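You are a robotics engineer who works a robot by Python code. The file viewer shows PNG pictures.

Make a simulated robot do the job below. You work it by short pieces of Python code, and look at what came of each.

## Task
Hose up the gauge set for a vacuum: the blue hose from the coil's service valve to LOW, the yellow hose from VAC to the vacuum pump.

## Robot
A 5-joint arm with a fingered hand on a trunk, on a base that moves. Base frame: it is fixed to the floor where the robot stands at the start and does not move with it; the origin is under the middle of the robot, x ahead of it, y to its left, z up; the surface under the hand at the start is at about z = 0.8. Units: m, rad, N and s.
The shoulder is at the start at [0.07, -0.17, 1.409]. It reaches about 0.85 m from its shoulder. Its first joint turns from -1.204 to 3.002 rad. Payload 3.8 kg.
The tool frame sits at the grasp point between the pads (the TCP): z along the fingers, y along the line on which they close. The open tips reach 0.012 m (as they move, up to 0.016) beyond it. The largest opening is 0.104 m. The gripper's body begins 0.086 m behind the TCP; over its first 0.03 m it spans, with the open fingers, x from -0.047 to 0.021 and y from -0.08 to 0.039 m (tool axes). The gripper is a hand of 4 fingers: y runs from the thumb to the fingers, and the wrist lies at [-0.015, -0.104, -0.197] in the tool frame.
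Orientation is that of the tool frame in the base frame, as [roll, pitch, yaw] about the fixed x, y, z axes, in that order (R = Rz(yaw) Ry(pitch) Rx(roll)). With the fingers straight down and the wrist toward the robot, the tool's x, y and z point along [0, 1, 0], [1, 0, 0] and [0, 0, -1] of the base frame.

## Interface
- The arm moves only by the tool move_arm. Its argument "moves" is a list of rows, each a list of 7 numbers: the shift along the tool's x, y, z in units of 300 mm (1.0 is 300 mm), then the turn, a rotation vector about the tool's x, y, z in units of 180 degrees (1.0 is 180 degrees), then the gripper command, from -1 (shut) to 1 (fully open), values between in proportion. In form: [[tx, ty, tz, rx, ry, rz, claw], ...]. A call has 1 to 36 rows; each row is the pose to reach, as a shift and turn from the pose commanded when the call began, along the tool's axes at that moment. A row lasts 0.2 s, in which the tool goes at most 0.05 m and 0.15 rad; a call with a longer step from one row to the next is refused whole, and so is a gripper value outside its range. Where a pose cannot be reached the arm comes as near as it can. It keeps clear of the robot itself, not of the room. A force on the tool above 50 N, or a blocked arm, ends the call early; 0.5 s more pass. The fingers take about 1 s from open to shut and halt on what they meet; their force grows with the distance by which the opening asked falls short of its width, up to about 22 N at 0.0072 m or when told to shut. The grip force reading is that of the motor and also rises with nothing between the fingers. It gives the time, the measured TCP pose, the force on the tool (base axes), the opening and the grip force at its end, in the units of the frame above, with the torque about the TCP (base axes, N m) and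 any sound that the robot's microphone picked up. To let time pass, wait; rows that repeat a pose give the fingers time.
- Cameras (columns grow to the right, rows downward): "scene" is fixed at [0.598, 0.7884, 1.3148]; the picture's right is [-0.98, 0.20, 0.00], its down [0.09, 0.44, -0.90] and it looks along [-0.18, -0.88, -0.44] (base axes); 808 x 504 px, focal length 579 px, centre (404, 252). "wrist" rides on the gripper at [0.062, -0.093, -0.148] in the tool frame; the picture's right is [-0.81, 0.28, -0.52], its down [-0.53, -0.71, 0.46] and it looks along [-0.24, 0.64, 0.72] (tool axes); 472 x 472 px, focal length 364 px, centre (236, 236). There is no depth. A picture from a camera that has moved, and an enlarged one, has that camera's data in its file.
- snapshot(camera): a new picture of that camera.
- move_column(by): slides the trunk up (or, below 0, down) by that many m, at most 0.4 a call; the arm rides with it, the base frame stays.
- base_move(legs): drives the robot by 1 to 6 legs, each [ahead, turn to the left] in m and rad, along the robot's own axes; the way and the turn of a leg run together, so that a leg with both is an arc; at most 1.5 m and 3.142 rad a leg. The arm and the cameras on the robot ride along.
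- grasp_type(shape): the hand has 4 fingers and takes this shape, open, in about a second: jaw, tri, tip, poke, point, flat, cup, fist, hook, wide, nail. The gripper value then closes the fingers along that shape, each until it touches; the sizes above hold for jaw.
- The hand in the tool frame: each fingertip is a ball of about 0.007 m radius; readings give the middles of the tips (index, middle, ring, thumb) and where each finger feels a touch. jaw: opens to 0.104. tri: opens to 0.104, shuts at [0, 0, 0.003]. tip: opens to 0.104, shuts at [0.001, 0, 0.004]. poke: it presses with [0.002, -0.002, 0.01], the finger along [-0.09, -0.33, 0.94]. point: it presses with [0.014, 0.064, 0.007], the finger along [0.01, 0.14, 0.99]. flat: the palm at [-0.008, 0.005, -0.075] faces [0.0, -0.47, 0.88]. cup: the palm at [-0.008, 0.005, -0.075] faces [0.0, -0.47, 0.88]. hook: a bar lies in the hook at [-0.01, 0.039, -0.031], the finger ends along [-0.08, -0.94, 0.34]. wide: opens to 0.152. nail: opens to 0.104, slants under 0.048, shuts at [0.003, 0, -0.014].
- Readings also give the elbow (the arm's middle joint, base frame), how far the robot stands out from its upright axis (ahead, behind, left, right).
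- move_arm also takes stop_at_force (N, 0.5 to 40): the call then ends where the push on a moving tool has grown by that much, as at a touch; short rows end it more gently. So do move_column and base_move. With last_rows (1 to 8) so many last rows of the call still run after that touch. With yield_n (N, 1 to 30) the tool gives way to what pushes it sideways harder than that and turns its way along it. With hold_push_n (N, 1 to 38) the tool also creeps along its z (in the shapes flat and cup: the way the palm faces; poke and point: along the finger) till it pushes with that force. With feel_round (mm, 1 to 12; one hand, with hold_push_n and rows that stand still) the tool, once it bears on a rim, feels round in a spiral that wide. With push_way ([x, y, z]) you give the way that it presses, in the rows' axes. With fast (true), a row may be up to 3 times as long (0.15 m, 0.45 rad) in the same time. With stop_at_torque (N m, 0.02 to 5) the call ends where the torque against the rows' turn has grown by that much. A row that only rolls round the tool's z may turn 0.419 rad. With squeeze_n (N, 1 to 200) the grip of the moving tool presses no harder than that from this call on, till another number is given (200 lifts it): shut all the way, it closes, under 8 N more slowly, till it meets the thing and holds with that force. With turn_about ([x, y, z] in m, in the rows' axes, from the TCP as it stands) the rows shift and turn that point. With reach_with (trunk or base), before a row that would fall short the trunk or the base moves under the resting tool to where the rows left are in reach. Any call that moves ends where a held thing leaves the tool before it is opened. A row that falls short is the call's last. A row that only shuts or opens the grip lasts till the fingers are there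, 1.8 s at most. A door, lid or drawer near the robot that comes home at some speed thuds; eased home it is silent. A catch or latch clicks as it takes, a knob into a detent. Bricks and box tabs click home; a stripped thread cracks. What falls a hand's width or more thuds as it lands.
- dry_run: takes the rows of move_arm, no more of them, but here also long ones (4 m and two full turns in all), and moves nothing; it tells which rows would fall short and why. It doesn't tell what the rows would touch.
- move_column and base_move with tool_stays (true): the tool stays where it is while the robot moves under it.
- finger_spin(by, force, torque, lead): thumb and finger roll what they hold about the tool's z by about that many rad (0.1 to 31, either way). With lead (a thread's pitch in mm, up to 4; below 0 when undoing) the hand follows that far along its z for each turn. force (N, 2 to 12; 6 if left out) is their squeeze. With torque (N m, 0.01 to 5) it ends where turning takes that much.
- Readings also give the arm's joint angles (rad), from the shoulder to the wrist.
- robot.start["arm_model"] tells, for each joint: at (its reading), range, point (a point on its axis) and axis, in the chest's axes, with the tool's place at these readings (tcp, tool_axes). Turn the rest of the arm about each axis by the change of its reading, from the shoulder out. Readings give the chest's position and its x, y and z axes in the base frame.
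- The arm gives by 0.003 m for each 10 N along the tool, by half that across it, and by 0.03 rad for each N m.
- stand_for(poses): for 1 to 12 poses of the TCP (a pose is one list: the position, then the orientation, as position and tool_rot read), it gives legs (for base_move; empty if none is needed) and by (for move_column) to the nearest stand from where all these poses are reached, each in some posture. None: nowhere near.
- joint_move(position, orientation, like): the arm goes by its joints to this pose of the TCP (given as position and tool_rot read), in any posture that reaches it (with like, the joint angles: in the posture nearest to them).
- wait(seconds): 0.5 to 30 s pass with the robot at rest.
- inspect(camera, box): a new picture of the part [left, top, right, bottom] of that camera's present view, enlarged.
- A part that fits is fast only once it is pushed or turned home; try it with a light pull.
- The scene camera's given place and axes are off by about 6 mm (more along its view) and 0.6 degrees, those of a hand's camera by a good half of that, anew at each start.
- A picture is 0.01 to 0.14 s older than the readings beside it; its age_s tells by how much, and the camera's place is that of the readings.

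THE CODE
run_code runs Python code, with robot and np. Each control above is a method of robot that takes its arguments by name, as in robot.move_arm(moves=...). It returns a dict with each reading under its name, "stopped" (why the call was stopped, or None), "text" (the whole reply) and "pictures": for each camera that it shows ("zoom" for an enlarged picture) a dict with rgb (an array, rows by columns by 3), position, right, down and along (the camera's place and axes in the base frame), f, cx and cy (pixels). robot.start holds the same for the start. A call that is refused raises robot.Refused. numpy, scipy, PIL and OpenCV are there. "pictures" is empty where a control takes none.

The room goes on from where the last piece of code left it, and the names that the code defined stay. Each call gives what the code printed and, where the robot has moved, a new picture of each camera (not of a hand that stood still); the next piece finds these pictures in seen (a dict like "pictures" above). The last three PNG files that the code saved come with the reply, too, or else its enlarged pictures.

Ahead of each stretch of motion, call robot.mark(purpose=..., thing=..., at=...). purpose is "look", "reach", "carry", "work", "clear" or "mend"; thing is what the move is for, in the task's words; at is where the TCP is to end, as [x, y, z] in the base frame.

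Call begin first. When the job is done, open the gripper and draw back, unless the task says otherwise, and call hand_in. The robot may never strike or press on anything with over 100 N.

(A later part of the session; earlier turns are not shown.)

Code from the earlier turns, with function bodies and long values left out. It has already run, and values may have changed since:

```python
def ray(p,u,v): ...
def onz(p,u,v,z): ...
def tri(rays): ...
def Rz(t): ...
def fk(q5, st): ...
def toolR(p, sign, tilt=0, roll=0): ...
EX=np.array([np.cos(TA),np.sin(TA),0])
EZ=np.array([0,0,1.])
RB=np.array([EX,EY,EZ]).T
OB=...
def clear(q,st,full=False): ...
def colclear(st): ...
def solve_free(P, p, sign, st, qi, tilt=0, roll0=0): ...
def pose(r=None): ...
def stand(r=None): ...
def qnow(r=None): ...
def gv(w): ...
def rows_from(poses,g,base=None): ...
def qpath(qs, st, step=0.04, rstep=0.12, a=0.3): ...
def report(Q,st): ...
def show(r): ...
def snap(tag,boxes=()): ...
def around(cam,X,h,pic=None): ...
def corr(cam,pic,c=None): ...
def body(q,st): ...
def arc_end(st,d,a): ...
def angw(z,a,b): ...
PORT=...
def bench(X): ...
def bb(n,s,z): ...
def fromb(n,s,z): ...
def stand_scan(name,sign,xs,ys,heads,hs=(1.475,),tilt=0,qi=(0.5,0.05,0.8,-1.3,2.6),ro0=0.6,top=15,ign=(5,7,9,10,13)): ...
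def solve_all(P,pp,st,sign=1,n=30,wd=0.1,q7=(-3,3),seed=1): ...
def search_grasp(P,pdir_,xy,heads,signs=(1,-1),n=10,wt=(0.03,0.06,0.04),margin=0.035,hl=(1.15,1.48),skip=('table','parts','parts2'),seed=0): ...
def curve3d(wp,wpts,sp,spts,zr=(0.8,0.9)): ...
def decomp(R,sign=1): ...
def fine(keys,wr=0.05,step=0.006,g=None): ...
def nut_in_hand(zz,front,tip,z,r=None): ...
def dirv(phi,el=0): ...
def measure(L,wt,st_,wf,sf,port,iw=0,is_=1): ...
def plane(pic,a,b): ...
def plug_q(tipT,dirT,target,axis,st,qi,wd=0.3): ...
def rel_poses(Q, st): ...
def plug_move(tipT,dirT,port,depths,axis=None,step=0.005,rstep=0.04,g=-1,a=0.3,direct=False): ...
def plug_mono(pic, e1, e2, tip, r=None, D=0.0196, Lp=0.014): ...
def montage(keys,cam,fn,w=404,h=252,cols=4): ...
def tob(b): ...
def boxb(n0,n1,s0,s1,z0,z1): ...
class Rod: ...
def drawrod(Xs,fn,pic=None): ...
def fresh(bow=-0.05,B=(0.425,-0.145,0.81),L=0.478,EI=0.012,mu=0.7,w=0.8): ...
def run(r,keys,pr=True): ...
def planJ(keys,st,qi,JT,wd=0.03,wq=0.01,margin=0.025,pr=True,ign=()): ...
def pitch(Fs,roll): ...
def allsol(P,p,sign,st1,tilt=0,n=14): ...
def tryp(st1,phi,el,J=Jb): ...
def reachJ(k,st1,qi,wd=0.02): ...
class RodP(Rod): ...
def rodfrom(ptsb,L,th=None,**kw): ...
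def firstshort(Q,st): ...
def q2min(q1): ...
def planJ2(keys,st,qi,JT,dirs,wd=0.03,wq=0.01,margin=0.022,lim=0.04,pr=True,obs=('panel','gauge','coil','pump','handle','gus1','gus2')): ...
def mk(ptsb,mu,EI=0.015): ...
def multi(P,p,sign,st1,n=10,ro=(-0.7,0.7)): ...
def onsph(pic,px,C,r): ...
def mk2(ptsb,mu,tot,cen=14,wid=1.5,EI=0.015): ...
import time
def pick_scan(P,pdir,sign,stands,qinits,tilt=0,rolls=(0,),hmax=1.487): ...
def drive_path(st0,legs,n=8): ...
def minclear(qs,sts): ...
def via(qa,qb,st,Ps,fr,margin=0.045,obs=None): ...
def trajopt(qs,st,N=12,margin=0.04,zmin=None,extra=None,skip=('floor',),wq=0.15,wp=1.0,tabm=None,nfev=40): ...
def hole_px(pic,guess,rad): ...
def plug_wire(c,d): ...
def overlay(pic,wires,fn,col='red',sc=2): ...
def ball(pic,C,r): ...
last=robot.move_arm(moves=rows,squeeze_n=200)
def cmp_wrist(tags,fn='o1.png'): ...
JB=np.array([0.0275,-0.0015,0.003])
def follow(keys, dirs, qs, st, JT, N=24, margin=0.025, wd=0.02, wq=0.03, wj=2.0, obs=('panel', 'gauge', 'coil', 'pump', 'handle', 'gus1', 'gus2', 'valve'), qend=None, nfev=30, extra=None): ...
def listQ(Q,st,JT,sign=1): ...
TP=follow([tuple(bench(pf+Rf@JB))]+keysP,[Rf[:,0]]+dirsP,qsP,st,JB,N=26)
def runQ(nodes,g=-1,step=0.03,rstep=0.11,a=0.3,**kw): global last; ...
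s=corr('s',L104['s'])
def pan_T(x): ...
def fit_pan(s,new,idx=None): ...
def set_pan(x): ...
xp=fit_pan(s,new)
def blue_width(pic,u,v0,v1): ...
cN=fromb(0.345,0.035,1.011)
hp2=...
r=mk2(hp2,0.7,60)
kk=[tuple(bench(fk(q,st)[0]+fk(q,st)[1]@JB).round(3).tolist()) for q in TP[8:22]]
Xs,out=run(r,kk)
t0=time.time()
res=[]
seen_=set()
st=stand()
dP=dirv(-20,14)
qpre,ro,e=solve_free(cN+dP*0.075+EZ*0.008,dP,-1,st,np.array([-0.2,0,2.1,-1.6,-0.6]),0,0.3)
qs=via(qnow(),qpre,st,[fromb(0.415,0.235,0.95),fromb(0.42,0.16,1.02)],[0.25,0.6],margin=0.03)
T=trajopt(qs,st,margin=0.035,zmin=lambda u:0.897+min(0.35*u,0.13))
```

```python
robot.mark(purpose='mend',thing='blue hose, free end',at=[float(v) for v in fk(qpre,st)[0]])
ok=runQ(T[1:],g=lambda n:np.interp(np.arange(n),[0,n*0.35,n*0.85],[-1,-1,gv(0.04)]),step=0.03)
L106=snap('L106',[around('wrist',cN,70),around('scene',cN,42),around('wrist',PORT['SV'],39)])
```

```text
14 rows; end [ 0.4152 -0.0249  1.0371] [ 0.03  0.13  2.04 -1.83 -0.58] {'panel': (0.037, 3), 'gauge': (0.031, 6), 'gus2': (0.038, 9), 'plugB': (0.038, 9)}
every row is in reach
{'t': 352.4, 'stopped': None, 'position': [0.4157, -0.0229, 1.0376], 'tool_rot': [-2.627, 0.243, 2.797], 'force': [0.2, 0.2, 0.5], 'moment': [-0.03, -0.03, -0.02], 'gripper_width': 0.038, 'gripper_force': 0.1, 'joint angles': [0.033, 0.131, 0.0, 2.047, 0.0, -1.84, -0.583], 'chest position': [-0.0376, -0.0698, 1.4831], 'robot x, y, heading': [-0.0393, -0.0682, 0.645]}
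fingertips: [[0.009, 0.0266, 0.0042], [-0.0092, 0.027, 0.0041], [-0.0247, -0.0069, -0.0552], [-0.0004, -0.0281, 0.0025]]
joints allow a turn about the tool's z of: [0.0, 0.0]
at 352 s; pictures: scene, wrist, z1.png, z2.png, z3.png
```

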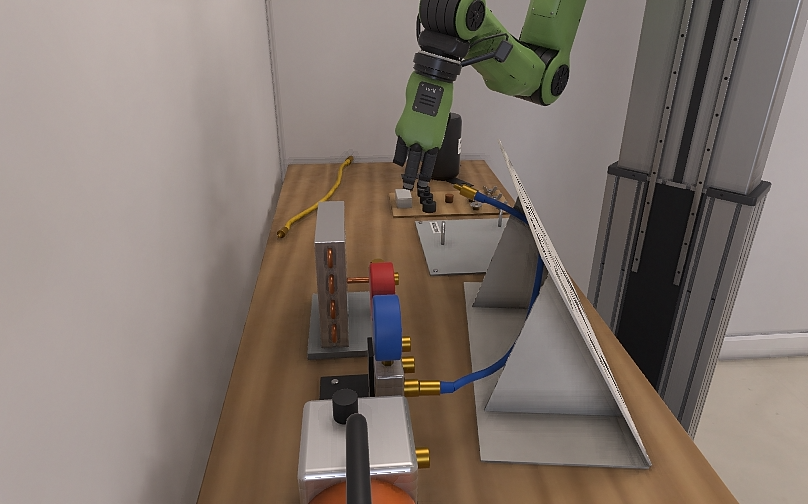

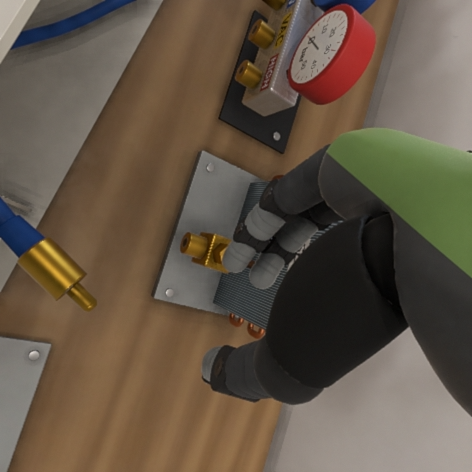

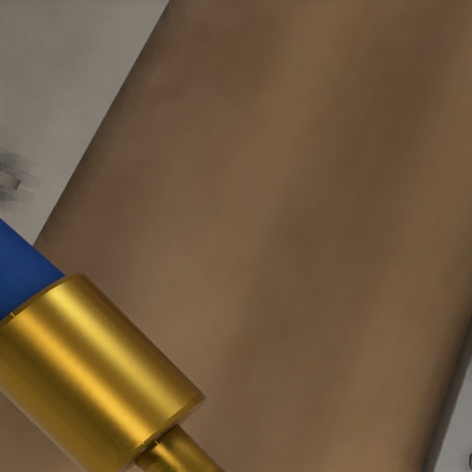

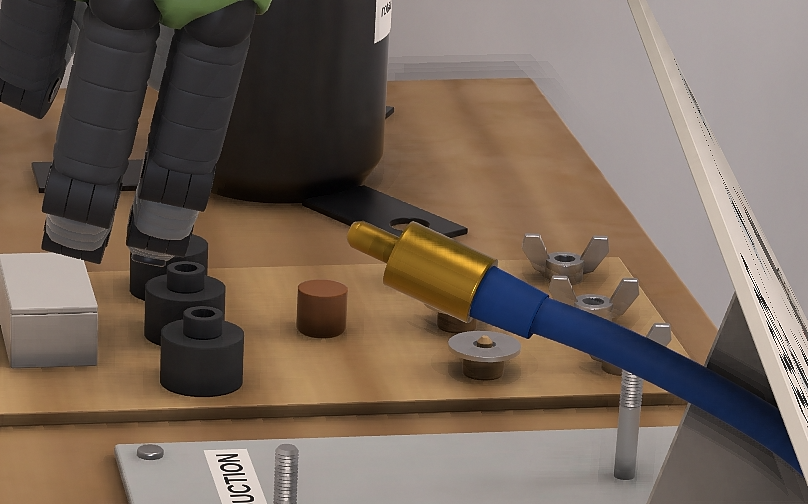

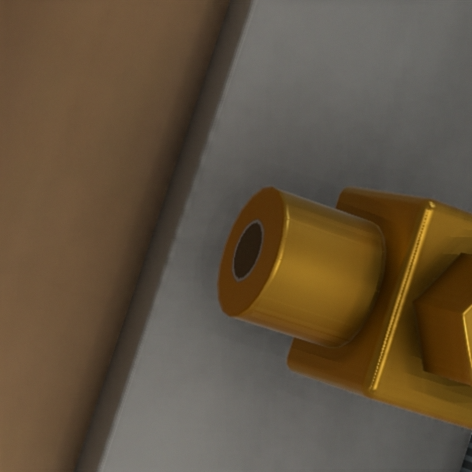

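```python
L107=snap('L107',[('wrist',[0,195,130,325]),('scene',[435,165,515,215])])
```

```text
at 352 s; pictures: z1.png, z2.png
```

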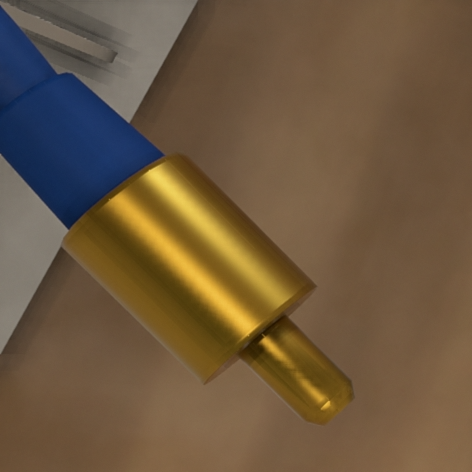

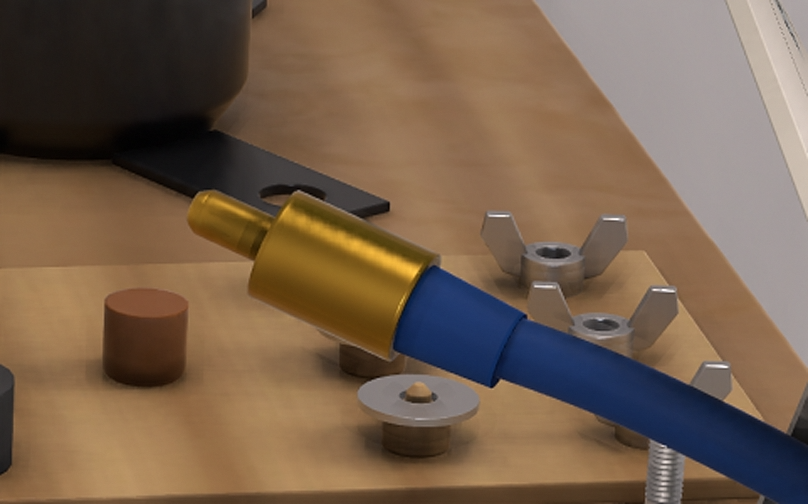

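```python
w=corr('w',L107['z'][0]);s=corr('s',L107['z'][1])
pts={'tip':((340,411),(193,209)),'front':((261,335),(276,242)),'rear':((120,200),(414,305)),'joint':((28,104),(511,350))}
PB={}
for k,(a,b) in pts.items():
    PB[k],e=tri([ray(w,*a),ray(s,*b)]);print(k,bench(PB[k]).round(4),np.round(e,4))
dB=PB['tip']-PB['joint'];print(np.linalg.norm(dB));dB/=np.linalg.norm(dB);cN=(PB['front']+PB['rear'])/2
print('phi',np.degrees(np.arctan2(dB[1],dB[0])),'el',np.degrees(np.arcsin(dB[2])),bench(cN))
print('D',angw(w,(206,384),(316,286))*np.linalg.norm(PB['front']-w['position']))
wf=corr('w',L106['w']);sf=corr('s',L106['s'])
# stand's top edge in the wrist picture
for px in [(2,52),(20,26),(36,2)]: print(bench(onz(wf,*px,1.064)).round(3))
X=curve3d(wf,[(130,2),(100,10),(70,22),(40,33),(15,40)],sf,[(445,389),(465,381),(490,371),(505,360),(515,345),(530,305),(538,280),(540,258),(535,235),(525,218)],zr=(0.8,1.0));print(np.array([bench(x) for x in X]).round(3))
OB['plugB']=(cN,np.array([0.03,0.009,0.009]),toolR(dB,1))
st=stand()
for dph in (-10,0,10):
  for de in (0,-6,-12):
    ph=np.degrees(np.arctan2(dB[1],dB[0]))+dph;el=np.degrees(np.arcsin(dB[2]))+de
    q,ro,e=solve_free(cN,dirv(ph,el),-1,st,qnow(),0,0.3);print(round(ph),round(el),q.round(2),round(np.degrees(ro)),{k:v for k,v in clear(q,st,True).items() if k!='plugB'})
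```

```text
tip [ 0.3566 -0.0012  1.0051] [0.0009 0.0009]
front [0.3447 0.0056 1.0017] [0.001 0.001]
rear [0.3248 0.017  0.9947] [0.0007 0.0007]
joint [0.3115 0.0252 0.9899] [0.0009 0.0009]
0.05437736437080974
phi -36.12012208384983 el 16.23868120587928 [0.3348 0.0113 0.9982]
D 0.01749830660236552
[0.298 0.073 1.064]
[0.299 0.082 1.064]
[0.301 0.091 1.064]
[0.3619 0.2045 0.8341] 0.1
[0.3399 0.1863 0.8308] 0.1
[0.3197 0.165  0.8294] 0.1
[0.3011 0.1415 0.8388] 0.2
[0.2872 0.124  0.8502] 0.2
[[0.339 0.24  0.834]
 [0.319 0.22  0.831]
 [0.301 0.196 0.829]
 [0.285 0.171 0.839]
 [0.273 0.152 0.85 ]]
-46 16 [-0.73  0.13  1.88  0.27 -0.19] -44 {'panel': (-0.015, 7)}
-46 10 [-0.73  0.16  1.91  0.21 -0.06] -42 {'panel': (-0.012, 5)}
-46 4 [-0.11  0.06  2.06 -1.84 -0.11] 31 {'panel': (0.033, 12)}
-36 16 [-0.55  0.07  2.25 -0.96 -0.34] -3 {'panel': (-0.001, 11)}
-36 10 [-0.34  0.06  2.22 -1.44 -0.3 ] 13 {'panel': (0.016, 11)}
-36 4 [-0.1   0.05  2.05 -1.85 -0.29] 32 {'panel': (0.033, 11)}
-26 16 [-0.4   0.04  2.25 -1.31 -0.51] 11 {'panel': (0.009, 11)}
-26 10 [-0.25  0.04  2.18 -1.6  -0.48] 21 {'panel': (0.02, 11)}
-26 4 [-0.1   0.03  2.05 -1.85 -0.47] 33 {'panel': (0.031, 7)}
at 352 s; pictures: none, as the robot has not moved
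```

```python
xp2=xp+np.r_[(EX*0.005)[:2],0];set_pan(xp2)
NT=np.array([-0.0005,-0.001,0.002]);off=pose()[0]-fk(qnow(),st)[0];print(off)
for ph in (-28,-22,-16):
  for el in (12,10,8,6):
    q=qnow()
    for it in range(3): q,ro,e=solve_free(cN-fk(q,st)[1]@NT,dirv(ph,el),-1,st,q,0,0.3)
    R=fk(q,st)[1];print(ph,el,q.round(2),round(np.degrees(ro)),(R.T@dB).round(2),{k:v for k,v in clear(q,st,True).items() if k!='plugB'})
```

```text
gusset feet [array([0.325, 0.034, 0.804]), array([0.364, 0.282, 0.804])] top corner [ 0.28  -0.047  1.064]
[ 0.0011  0.001  -0.0014]
-28 12 [-0.31  0.04  2.22 -1.49 -0.45] 16 [-0.99 -0.15 -0.03] {'panel': (0.012, 11)}
-28 10 [-0.25  0.04  2.19 -1.6  -0.45] 20 [-0.98 -0.17 -0.06] {'panel': (0.016, 11)}
-28 8 [-0.2   0.03  2.15 -1.69 -0.44] 24 [-0.98 -0.18 -0.08] {'panel': (0.02, 11)}
-28 6 [-0.14  0.03  2.1  -1.78 -0.43] 29 [-0.97 -0.2  -0.09] {'panel': (0.024, 11)}
-22 12 [-0.27  0.02  2.2  -1.56 -0.56] 20 [-0.97 -0.25  0.  ] {'panel': (0.009, 7)}
-22 10 [-0.23  0.02  2.17 -1.65 -0.55] 23 [-0.97 -0.26 -0.01] {'panel': (0.012, 7)}
-22 8 [-0.18  0.02  2.13 -1.72 -0.55] 26 [-0.96 -0.28 -0.03] {'panel': (0.016, 7)}
-22 6 [-0.13  0.02  2.09 -1.8  -0.54] 30 [-0.96 -0.29 -0.04] {'panel': (0.019, 7)}
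-16 12 [-0.25  0.01  2.18 -1.61 -0.66] 23 [-0.94 -0.34  0.05] {'panel': (0.005, 7), 'gus1': (0.055, 9)}
-16 10 [-0.21  0.01  2.16 -1.68 -0.66] 25 [-0.94 -0.35  0.03] {'panel': (0.008, 7), 'gus1': (0.056, 9)}
-16 8 [-0.17  0.01  2.12 -1.74 -0.65] 28 [-0.93 -0.36  0.02] {'panel': (0.01, 7), 'gus1': (0.057, 9)}
-16 6 [-0.13  0.01  2.09 -1.8  -0.65] 30 [-0.93 -0.38  0.01] {'panel': (0.013, 7), 'gus1': (0.057, 9)}
at 352 s; pictures: none, as the robot has not moved
```

```python
dH=dirv(-23,8);qs=[]
for nt in (np.array([0.035,0.004,0.008]),NT):
    q=qnow()
    for it in range(3): q,ro,e=solve_free(cN-off-fk(q,st)[1]@nt,dH,-1,st,q,0,0.3)
    qs.append(q)
plugbox=OB.pop('plugB')
Q=qpath([qnow()]+qs,st,step=0.015,rstep=0.08)
for q in Q:
    p,R,_=fk(q,st);print((R.T@(cN-p-off)).round(3),(R.T@(PB['tip']-p-off)).round(3),clear(q,st,True))
robot.mark(purpose='reach',thing='blue hose, free end',at=[float(v) for v in cN])
ok=runQ(qs,g=gv(0.04),step=0.015,rstep=0.08)
L108=snap('L108',[around('wrist',cN,70),around('scene',cN,30)])
```

```text
[ 0.08  -0.012  0.029] [ 0.055 -0.019  0.032] {}
[ 0.072 -0.009  0.027] [ 0.047 -0.016  0.028] {}
[ 0.061 -0.005  0.022] [ 0.035 -0.011  0.023] {}
[ 0.049 -0.001  0.016] [ 0.024 -0.007  0.017] {}
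[0.037 0.003 0.01 ] [ 0.012 -0.003  0.01 ] {'panel': (0.054, 7)}
[0.026 0.006 0.003] [ 0.001 -0.     0.002] {'panel': (0.043, 7)}
[ 0.014  0.008 -0.003] [-0.011  0.001 -0.004] {'panel': (0.032, 7)}
[ 0.002  0.005 -0.004] [-0.023 -0.002 -0.004] {'panel': (0.02, 7)}
[-0.     0.001 -0.   ] [-0.025 -0.005 -0.001] {'panel': (0.017, 7)}
[-0.001 -0.001  0.002] [-0.026 -0.007  0.001] {'panel': (0.016, 7)}
10 rows; end [ 0.3332 -0.0217  1.0008] [-0.18  0.03  2.14 -1.72 -0.53] {'panel': (0.016, 7)}
every row is in reach
{'t': 354.7, 'stopped': None, 'position': [0.3319, -0.0213, 0.9983], 'tool_rot': [-2.688, 0.138, 2.732], 'force': [-0.8, 0.3, 0.7], 'moment': [-0.01, -0.01, 0.02], 'gripper_width': 0.038, 'gripper_force': 0.0, 'joint angles': [-0.192, 0.026, 0.0, 2.143, 0.0, -1.717, -0.52], 'chest position': [-0.0374, -0.0697, 1.4831], 'robot x, y, heading': [-0.0393, -0.0682, 0.645]}
fingertips: [[0.009, 0.0266, 0.0042], [-0.0092, 0.027, 0.0041], [-0.0247, -0.0069, -0.0552], [-0.0004, -0.0281, 0.0025]]
joints allow a turn about the tool's z of: [0.0, 0.0]
at 355 s; pictures: scene, wrist, z1.png, z2.png
```

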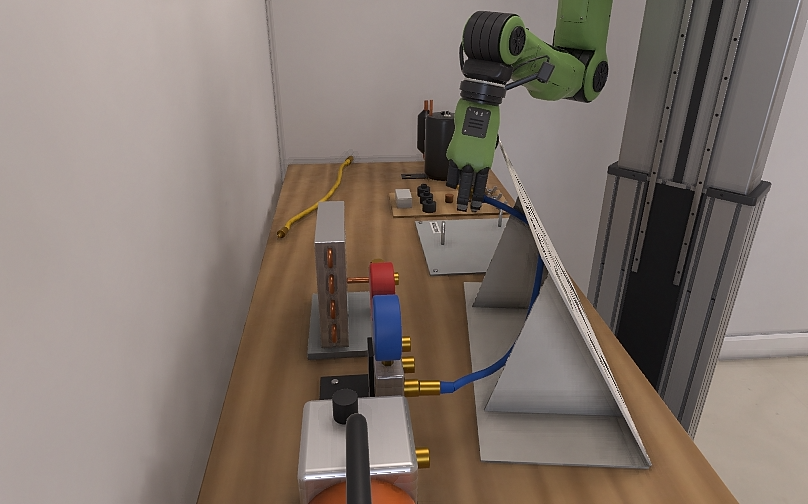

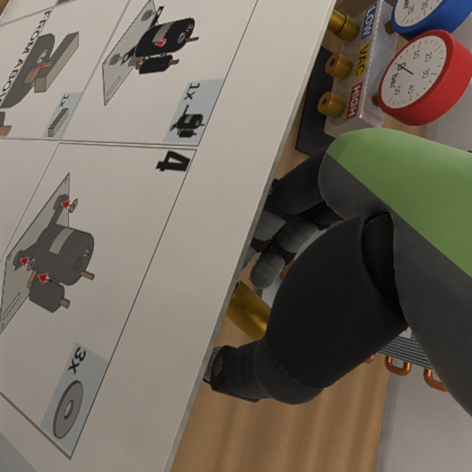

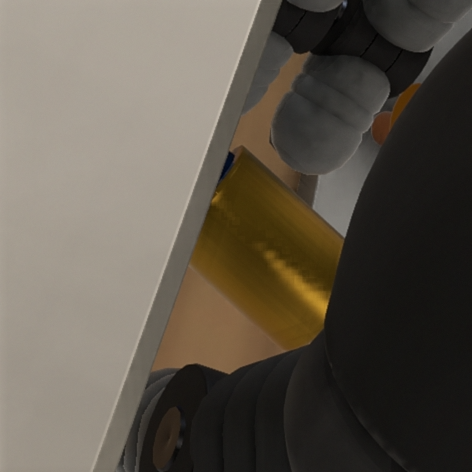

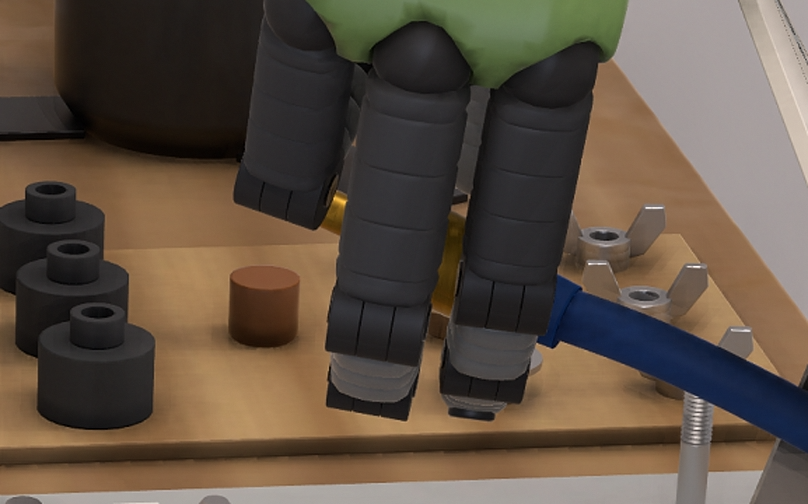

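```python
w=corr('w',L108['z'][0]);s=corr('s',L108['z'][1]);p,R=pose();tips=np.array(last['fingertips'])
print(R.T@(cN-p),R.T@dB)
overlay(w,plug_wire(cN,dB)+[ball(w,p+R@t,0.007) for t in tips],'o1.png')
overlay(s,plug_wire(cN,dB)+[ball(s,p+R@t,0.007) for t in tips],'o2.png');0
```

```text
[-0.0026 -0.      0.0005] [-0.9664 -0.2539 -0.041 ]
at 355 s; pictures: o1.png, o2.png
```

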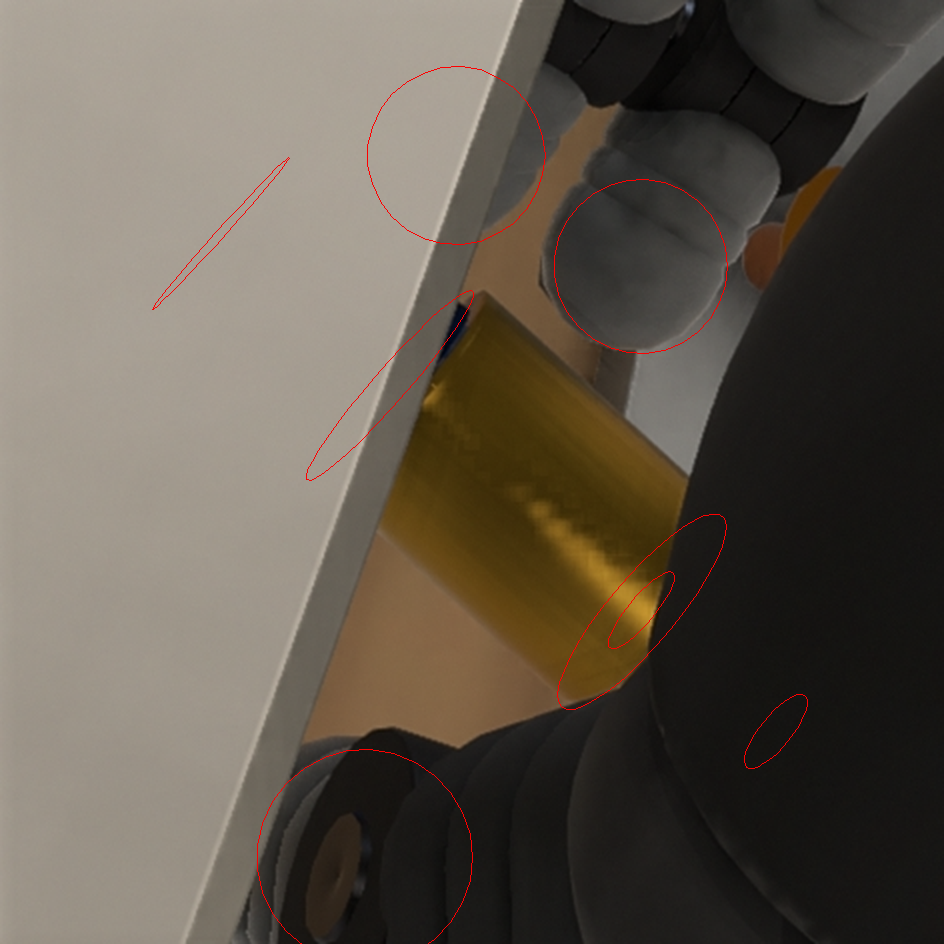

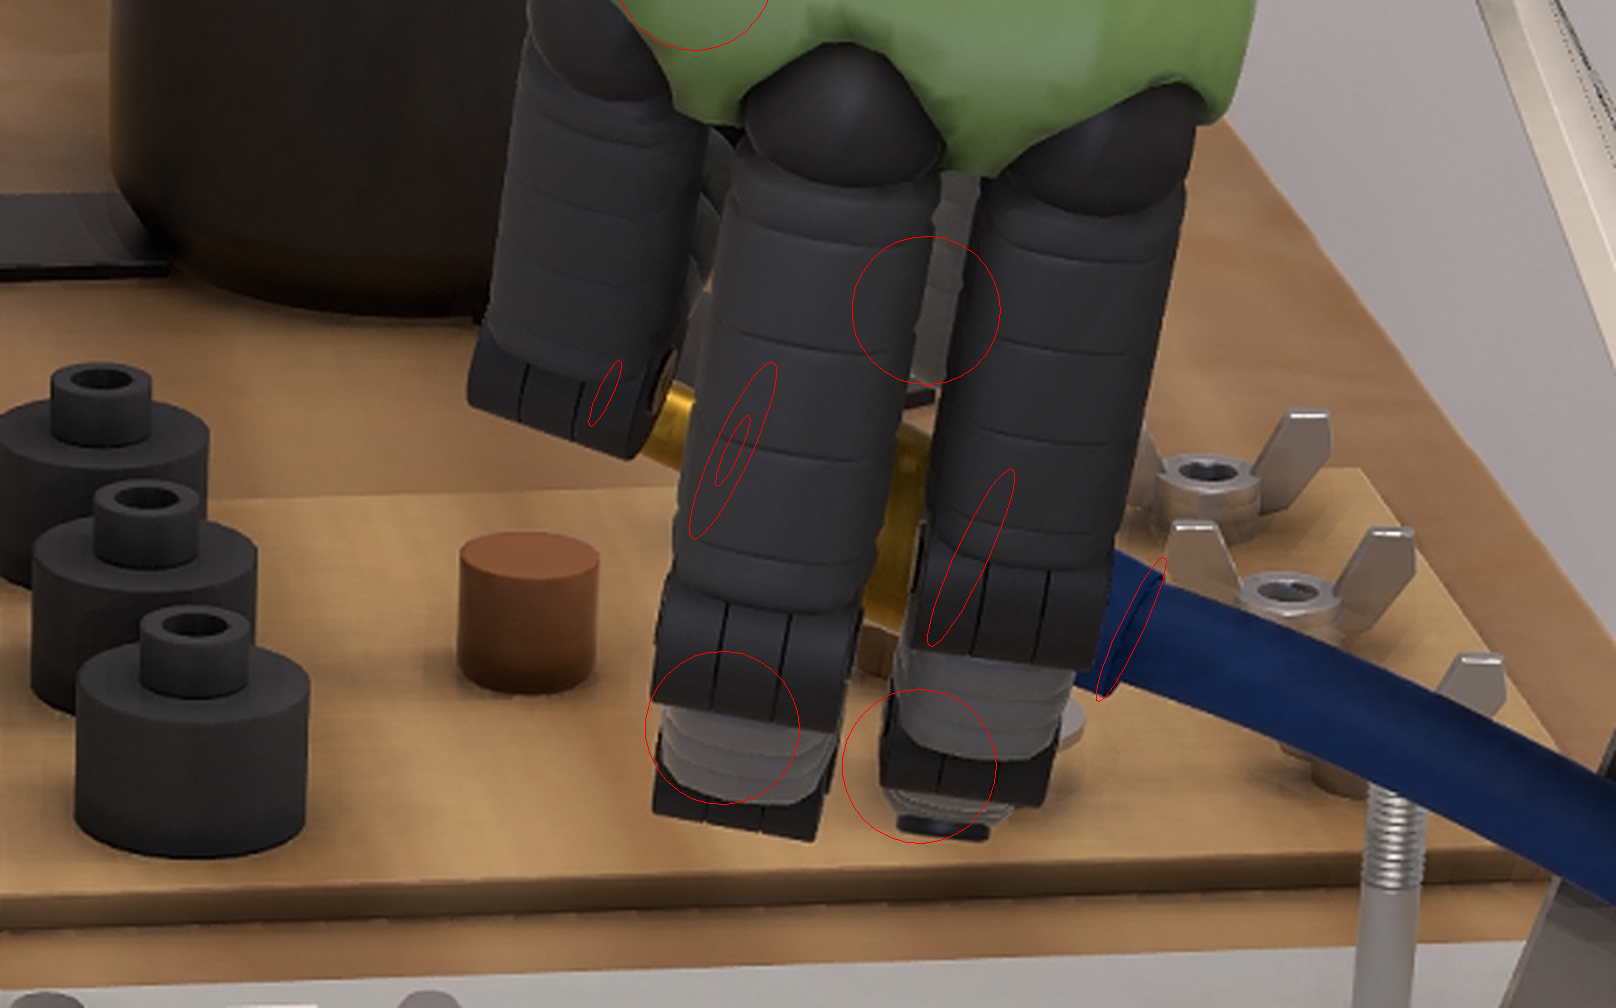

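```python
st=stand();pf,Rf,_=fk(qnow(),st)
q,ro,e=solve_free(pf+Rf@np.array([-0.003,0.004,-0.0008]),-Rf[:,0],-1,st,qnow(),0,0.45);print(e,clear(q,st,True))
rows=rows_from(rel_poses([q,q],st),[gv(0.03),-1])
robot.mark(purpose='reach',thing='blue hose, free end',at=[float(v) for v in cN])
last=robot.move_arm(moves=rows,squeeze_n=200);show(last)
L109=snap('L109',[around('wrist',cN,70),around('scene',cN,30)]);cmp_wrist(['52','L98','L101','L109'])
```

```text
3.2789765291823082e-12 {'panel': (0.018, 7)}
{'t': 356.4, 'stopped': None, 'position': [0.3357, -0.0194, 0.9993], 'tool_rot': [-2.688, 0.14, 2.732], 'force': [0.0, 0.2, 0.7], 'moment': [0.0, 0.02, 0.01], 'gripper_width': 0.0127, 'gripper_force': 15.9, 'joint angles': [-0.175, 0.028, 0.0, 2.129, 0.0, -1.719, -0.52], 'chest position': [-0.0376, -0.0697, 1.4831], 'robot x, y, heading': [-0.0393, -0.0682, 0.645]}
fingertips: [[0.0093, 0.0136, 0.0046], [-0.0089, 0.0081, 0.0055], [-0.0247, -0.0069, -0.0552], [0.0009, -0.0204, 0.0032]]
touch: [-, [-0.0061, 0.0014, 0.0044], -, [-0.0013, -0.0145, 0.0042]]
joints allow a turn about the tool's z of: [0.0, 0.0]
at 356 s; pictures: scene, wrist, z1.png, z2.png, o1.png
```

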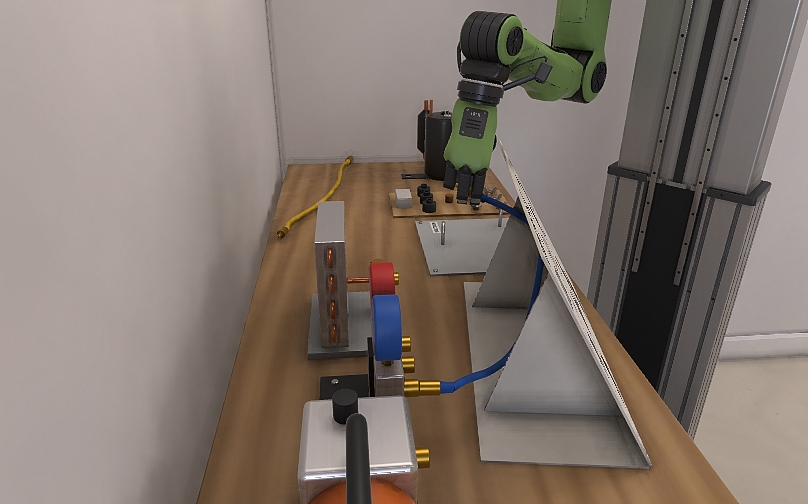

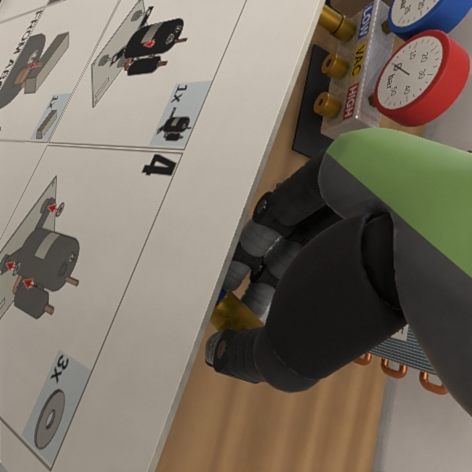

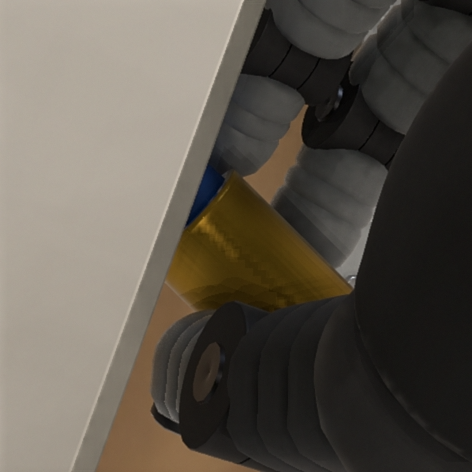

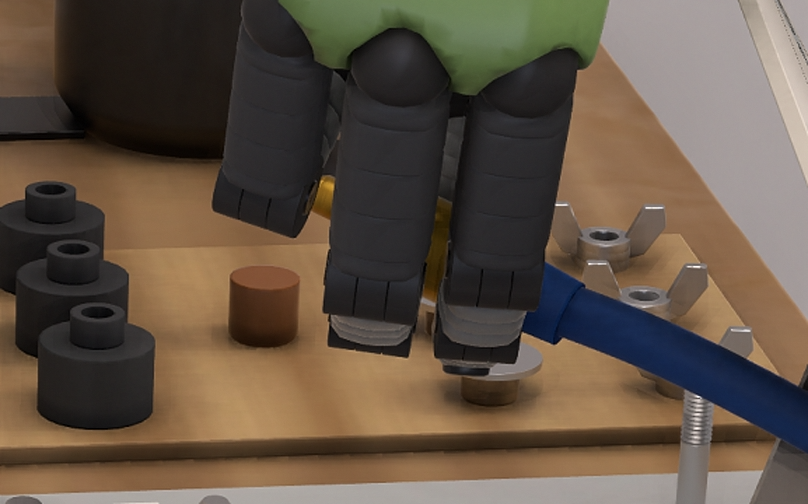

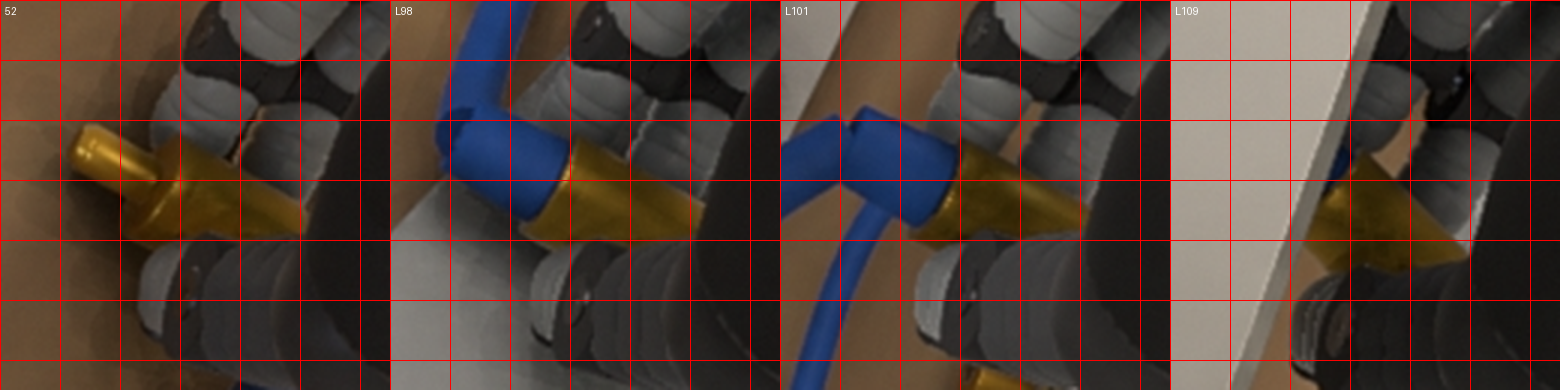

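```python
last=robot.wait(seconds=0.6);show(last)
L110=snap('L110',[around('wrist',cN,70)])
```

```text
{'t': 357.0, 'stopped': None, 'position': [0.3357, -0.0195, 0.9993], 'tool_rot': [-2.688, 0.14, 2.732], 'force': [-0.3, 0.1, -0.1], 'moment': [-0.01, 0.02, -0.01], 'gripper_width': 0.0103, 'gripper_force': 15.5, 'joint angles': [-0.175, 0.028, 0.0, 2.129, 0.0, -1.719, -0.52], 'chest position': [-0.0376, -0.0697, 1.4831], 'robot x, y, heading': [-0.0393, -0.0682, 0.645]}
mean force: [-0.1, 0.61, 0.33]
fingertips: [[0.0106, 0.0114, 0.0044], [-0.0097, 0.0086, 0.0043], [-0.0249, -0.0067, -0.0605], [-0.0003, -0.0168, 0.0029]]
touch: [[0.0085, 0.0081, 0.003], [-0.009, 0.0042, 0.003], -, [-0.0004, -0.0119, 0.004]]
at 357 s; pictures: scene, wrist, z1.png
```

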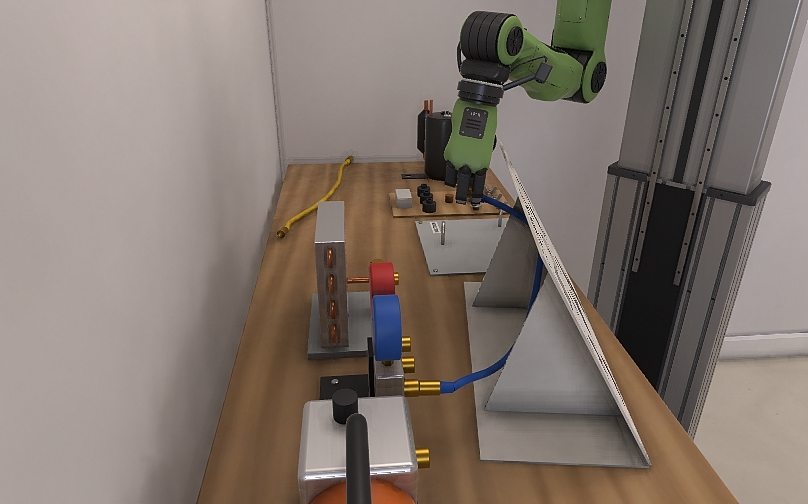

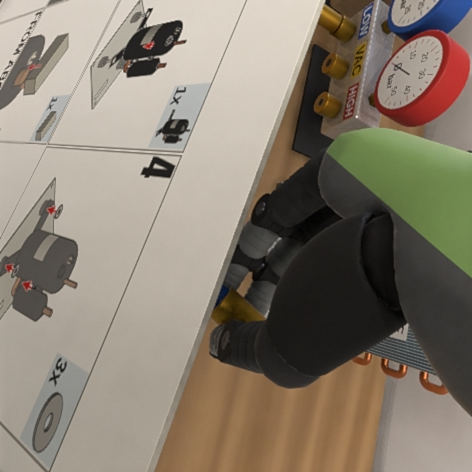

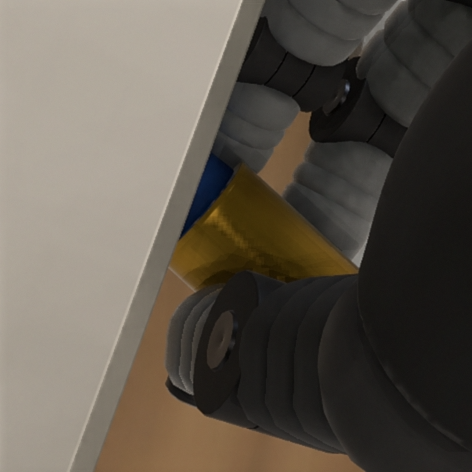

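```python
st=stand();p,R=pose();pf,Rf,_=fk(qnow(),st)
cNow=pf+Rf@np.array([-0.002,-0.003,0.0022]);dNow=Rf@np.array([-0.975,-0.22,-0.04])
print(np.degrees(np.arctan2(dNow[1],dNow[0])),np.degrees(np.arcsin(dNow[2])))
for ph,el in [(-30,11),(-32,11),(-34,11),(-32,13),(-34,13),(-32,9)]:
    q=qnow()
    for it in range(3): q,ro,e=solve_free(cNow-fk(q,st)[1]@np.array([0.0005,-0.002,0.0022]),dirv(ph,el),-1,st,q,0,0.3)
    R2=fk(q,st)[1];print(ph,el,q.round(2),round(np.degrees(ro)),(R2.T@dNow).round(2),clear(q,st,True))
# how near is the thumb's base to the stand's edge in the wrist picture
wf=corr('w',L110['w'])
for px in [(325,2),(280,120),(232,270),(200,380),(172,470)]: print(bench(onz(wf,*px,1.062)).round(3))
B,rr=body(qnow(),st);print([(i,bench(B[i]).round(3).tolist(),rr[i]) for i in (5,7,11,12,9)])
```

```text
-34.18510130857926 15.515469164032947
-30 11 [-0.28  0.05  2.2  -1.54 -0.41] 18 [-0.99 -0.09 -0.05] {'panel': (0.018, 11)}
-32 11 [-0.29  0.05  2.21 -1.51 -0.37] 16 [-1.   -0.06 -0.07] {'panel': (0.017, 11)}
-34 11 [-0.31  0.06  2.22 -1.47 -0.34] 14 [-1.   -0.02 -0.08] {'panel': (0.016, 11)}
-32 13 [-0.36  0.06  2.24 -1.39 -0.38] 12 [-1.   -0.04 -0.04] {'panel': (0.012, 11)}
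-34 13 [-0.38  0.06  2.25 -1.33 -0.35] 9 [-1.   -0.01 -0.04] {'panel': (0.011, 11)}
-32 9 [-0.23  0.05  2.17 -1.63 -0.37] 21 [-0.99 -0.08 -0.09] {'panel': (0.022, 11)}
[0.308 0.122 1.062]
[0.3   0.076 1.062]
[0.295 0.027 1.062]
[ 0.293 -0.004  1.062]
[ 0.291 -0.027  1.062]
[(5, [0.325, 0.038, 1.105], np.float64(0.021)), (7, [0.337, 0.065, 1.063], np.float64(0.018)), (11, [0.326, 0.019, 1.081], np.float64(0.016)), (12, [0.326, -0.001, 1.041], np.float64(0.009)), (9, [0.339, 0.067, 1.011], np.float64(0.009))]
at 357 s; pictures: none, as the robot has not moved
```

```python
q=qnow()
for it in range(3): q,ro,e=solve_free(cNow-fk(q,st)[1]@np.array([0.0005,-0.002,0.002]),dirv(-32,12),-1,st,q,0,0.3)
Q=np.vstack([qnow(),qpath([qnow(),q],st,step=0.01,rstep=0.09)]);report(Q,st)
rows=rows_from(rel_poses(Q,st),gv(0.027));t=robot.dry_run(moves=rows)['text'].split('\n')[0];print(t)
if 'every row' in t:
    robot.mark(purpose='mend',thing='blue hose, free end',at=[float(v) for v in cN])
    last=robot.move_arm(moves=rows);show(last)
    L111=snap('L111',[around('wrist',cN,70),around('scene',cN,30)])
```

```text
5 rows; end [ 0.3383 -0.0221  1.0004] [-0.33  0.05  2.22 -1.45 -0.38] {'panel': (0.015, 11)}
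every row is in reach
{'t': 359.4, 'stopped': None, 'position': [0.3395, -0.0217, 1.0007], 'tool_rot': [-2.892, 0.211, 2.588], 'force': [0.2, 0.1, -0.2], 'moment': [-0.01, -0.01, 0.01], 'gripper_width': 0.0269, 'gripper_force': 0.1, 'joint angles': [-0.319, 0.056, 0.0, 2.224, 0.0, -1.461, -0.382], 'chest position': [-0.0375, -0.0697, 1.4831], 'robot x, y, heading': [-0.0393, -0.0682, 0.645]}
fingertips: [[0.0091, 0.0209, 0.0035], [-0.0085, 0.0212, 0.0039], [-0.025, -0.0072, -0.0552], [0.0, -0.0222, 0.0039]]
joints allow a turn about the tool's z of: [0.0, 0.0]
at 359 s; pictures: scene, wrist, z1.png, z2.png
```

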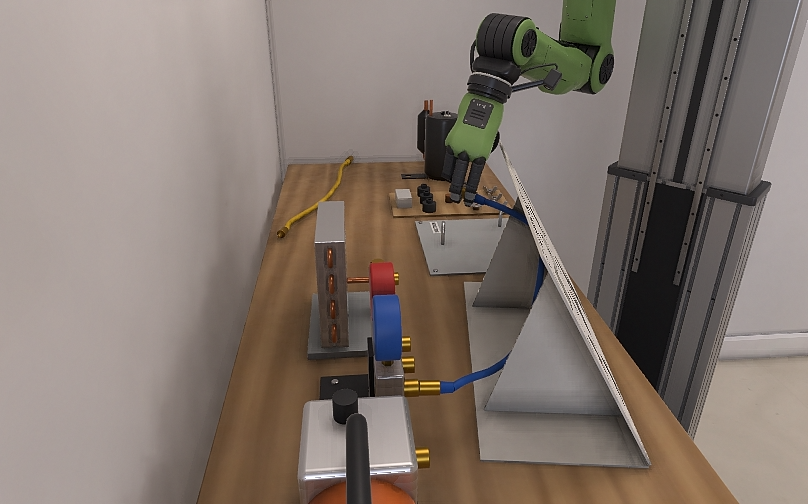

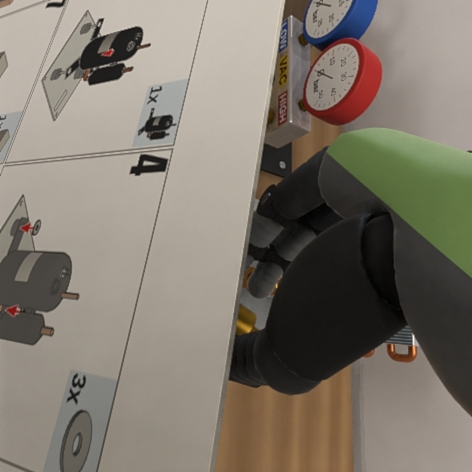

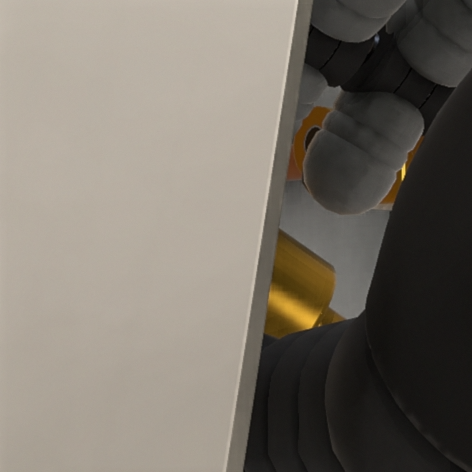

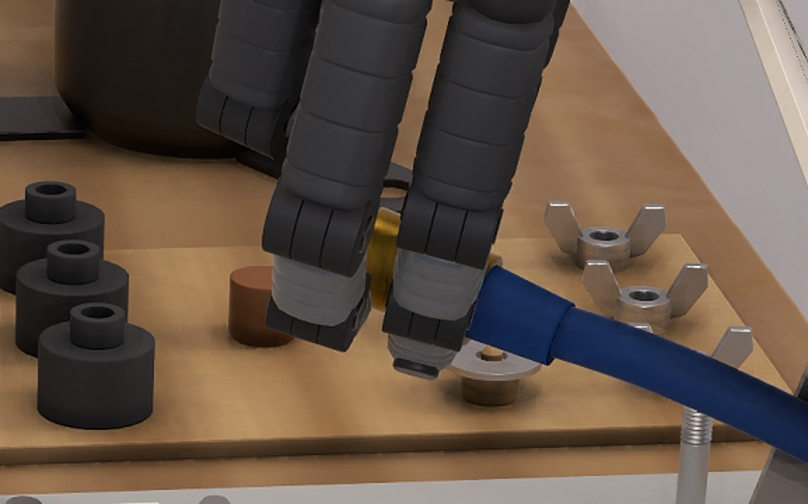

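```python
w=corr('w',L111['z'][0]);s=corr('s',L111['z'][1]);p,R=pose();tips=np.array(last['fingertips'])
sh=np.array([14,-4])  # offset of the real fingers from their projection in this zoom
Fr,e=tri([ray(w,301.5,314.7),ray(s,*(np.array([366,256])-sh))]);print('front',R.T@(Fr-p),e)
for J in onsph(s,np.array([562,336])-sh,Fr,0.0405):
    d=(Fr-J)/np.linalg.norm(Fr-J);print('dir',R.T@d,np.degrees(np.arctan2(d[1],d[0])),np.degrees(np.arcsin(d[2])))
J=onsph(s,np.array([562,336])-sh,Fr,0.0405)[0];d=(Fr-J)/np.linalg.norm(Fr-J);c=Fr-d*0.01225;print(R.T@(c-p))
overlay(w,plug_wire(c,d)+[ball(w,p+R@t,0.007) for t in tips],'o1.png')
s2=dict(s);s2['cx']=s['cx']+sh[0];s2['cy']=s['cy']+sh[1]
overlay(s2,plug_wire(c,d)+[ball(s2,p+R@t,0.007) for t in tips],'o2.png');0
```

```text
front [-0.0091 -0.004   0.0103] [0.00012369533108974639, 0.00012369533108977002]
dir [-0.9916 -0.1278  0.0217] -39.32443321695211 12.590662714912803
dir [-0.9405  0.2266 -0.253 ] -13.944665612340668 22.455442952858714
[ 0.0031 -0.0025  0.0101]
at 359 s; pictures: o1.png, o2.png
```

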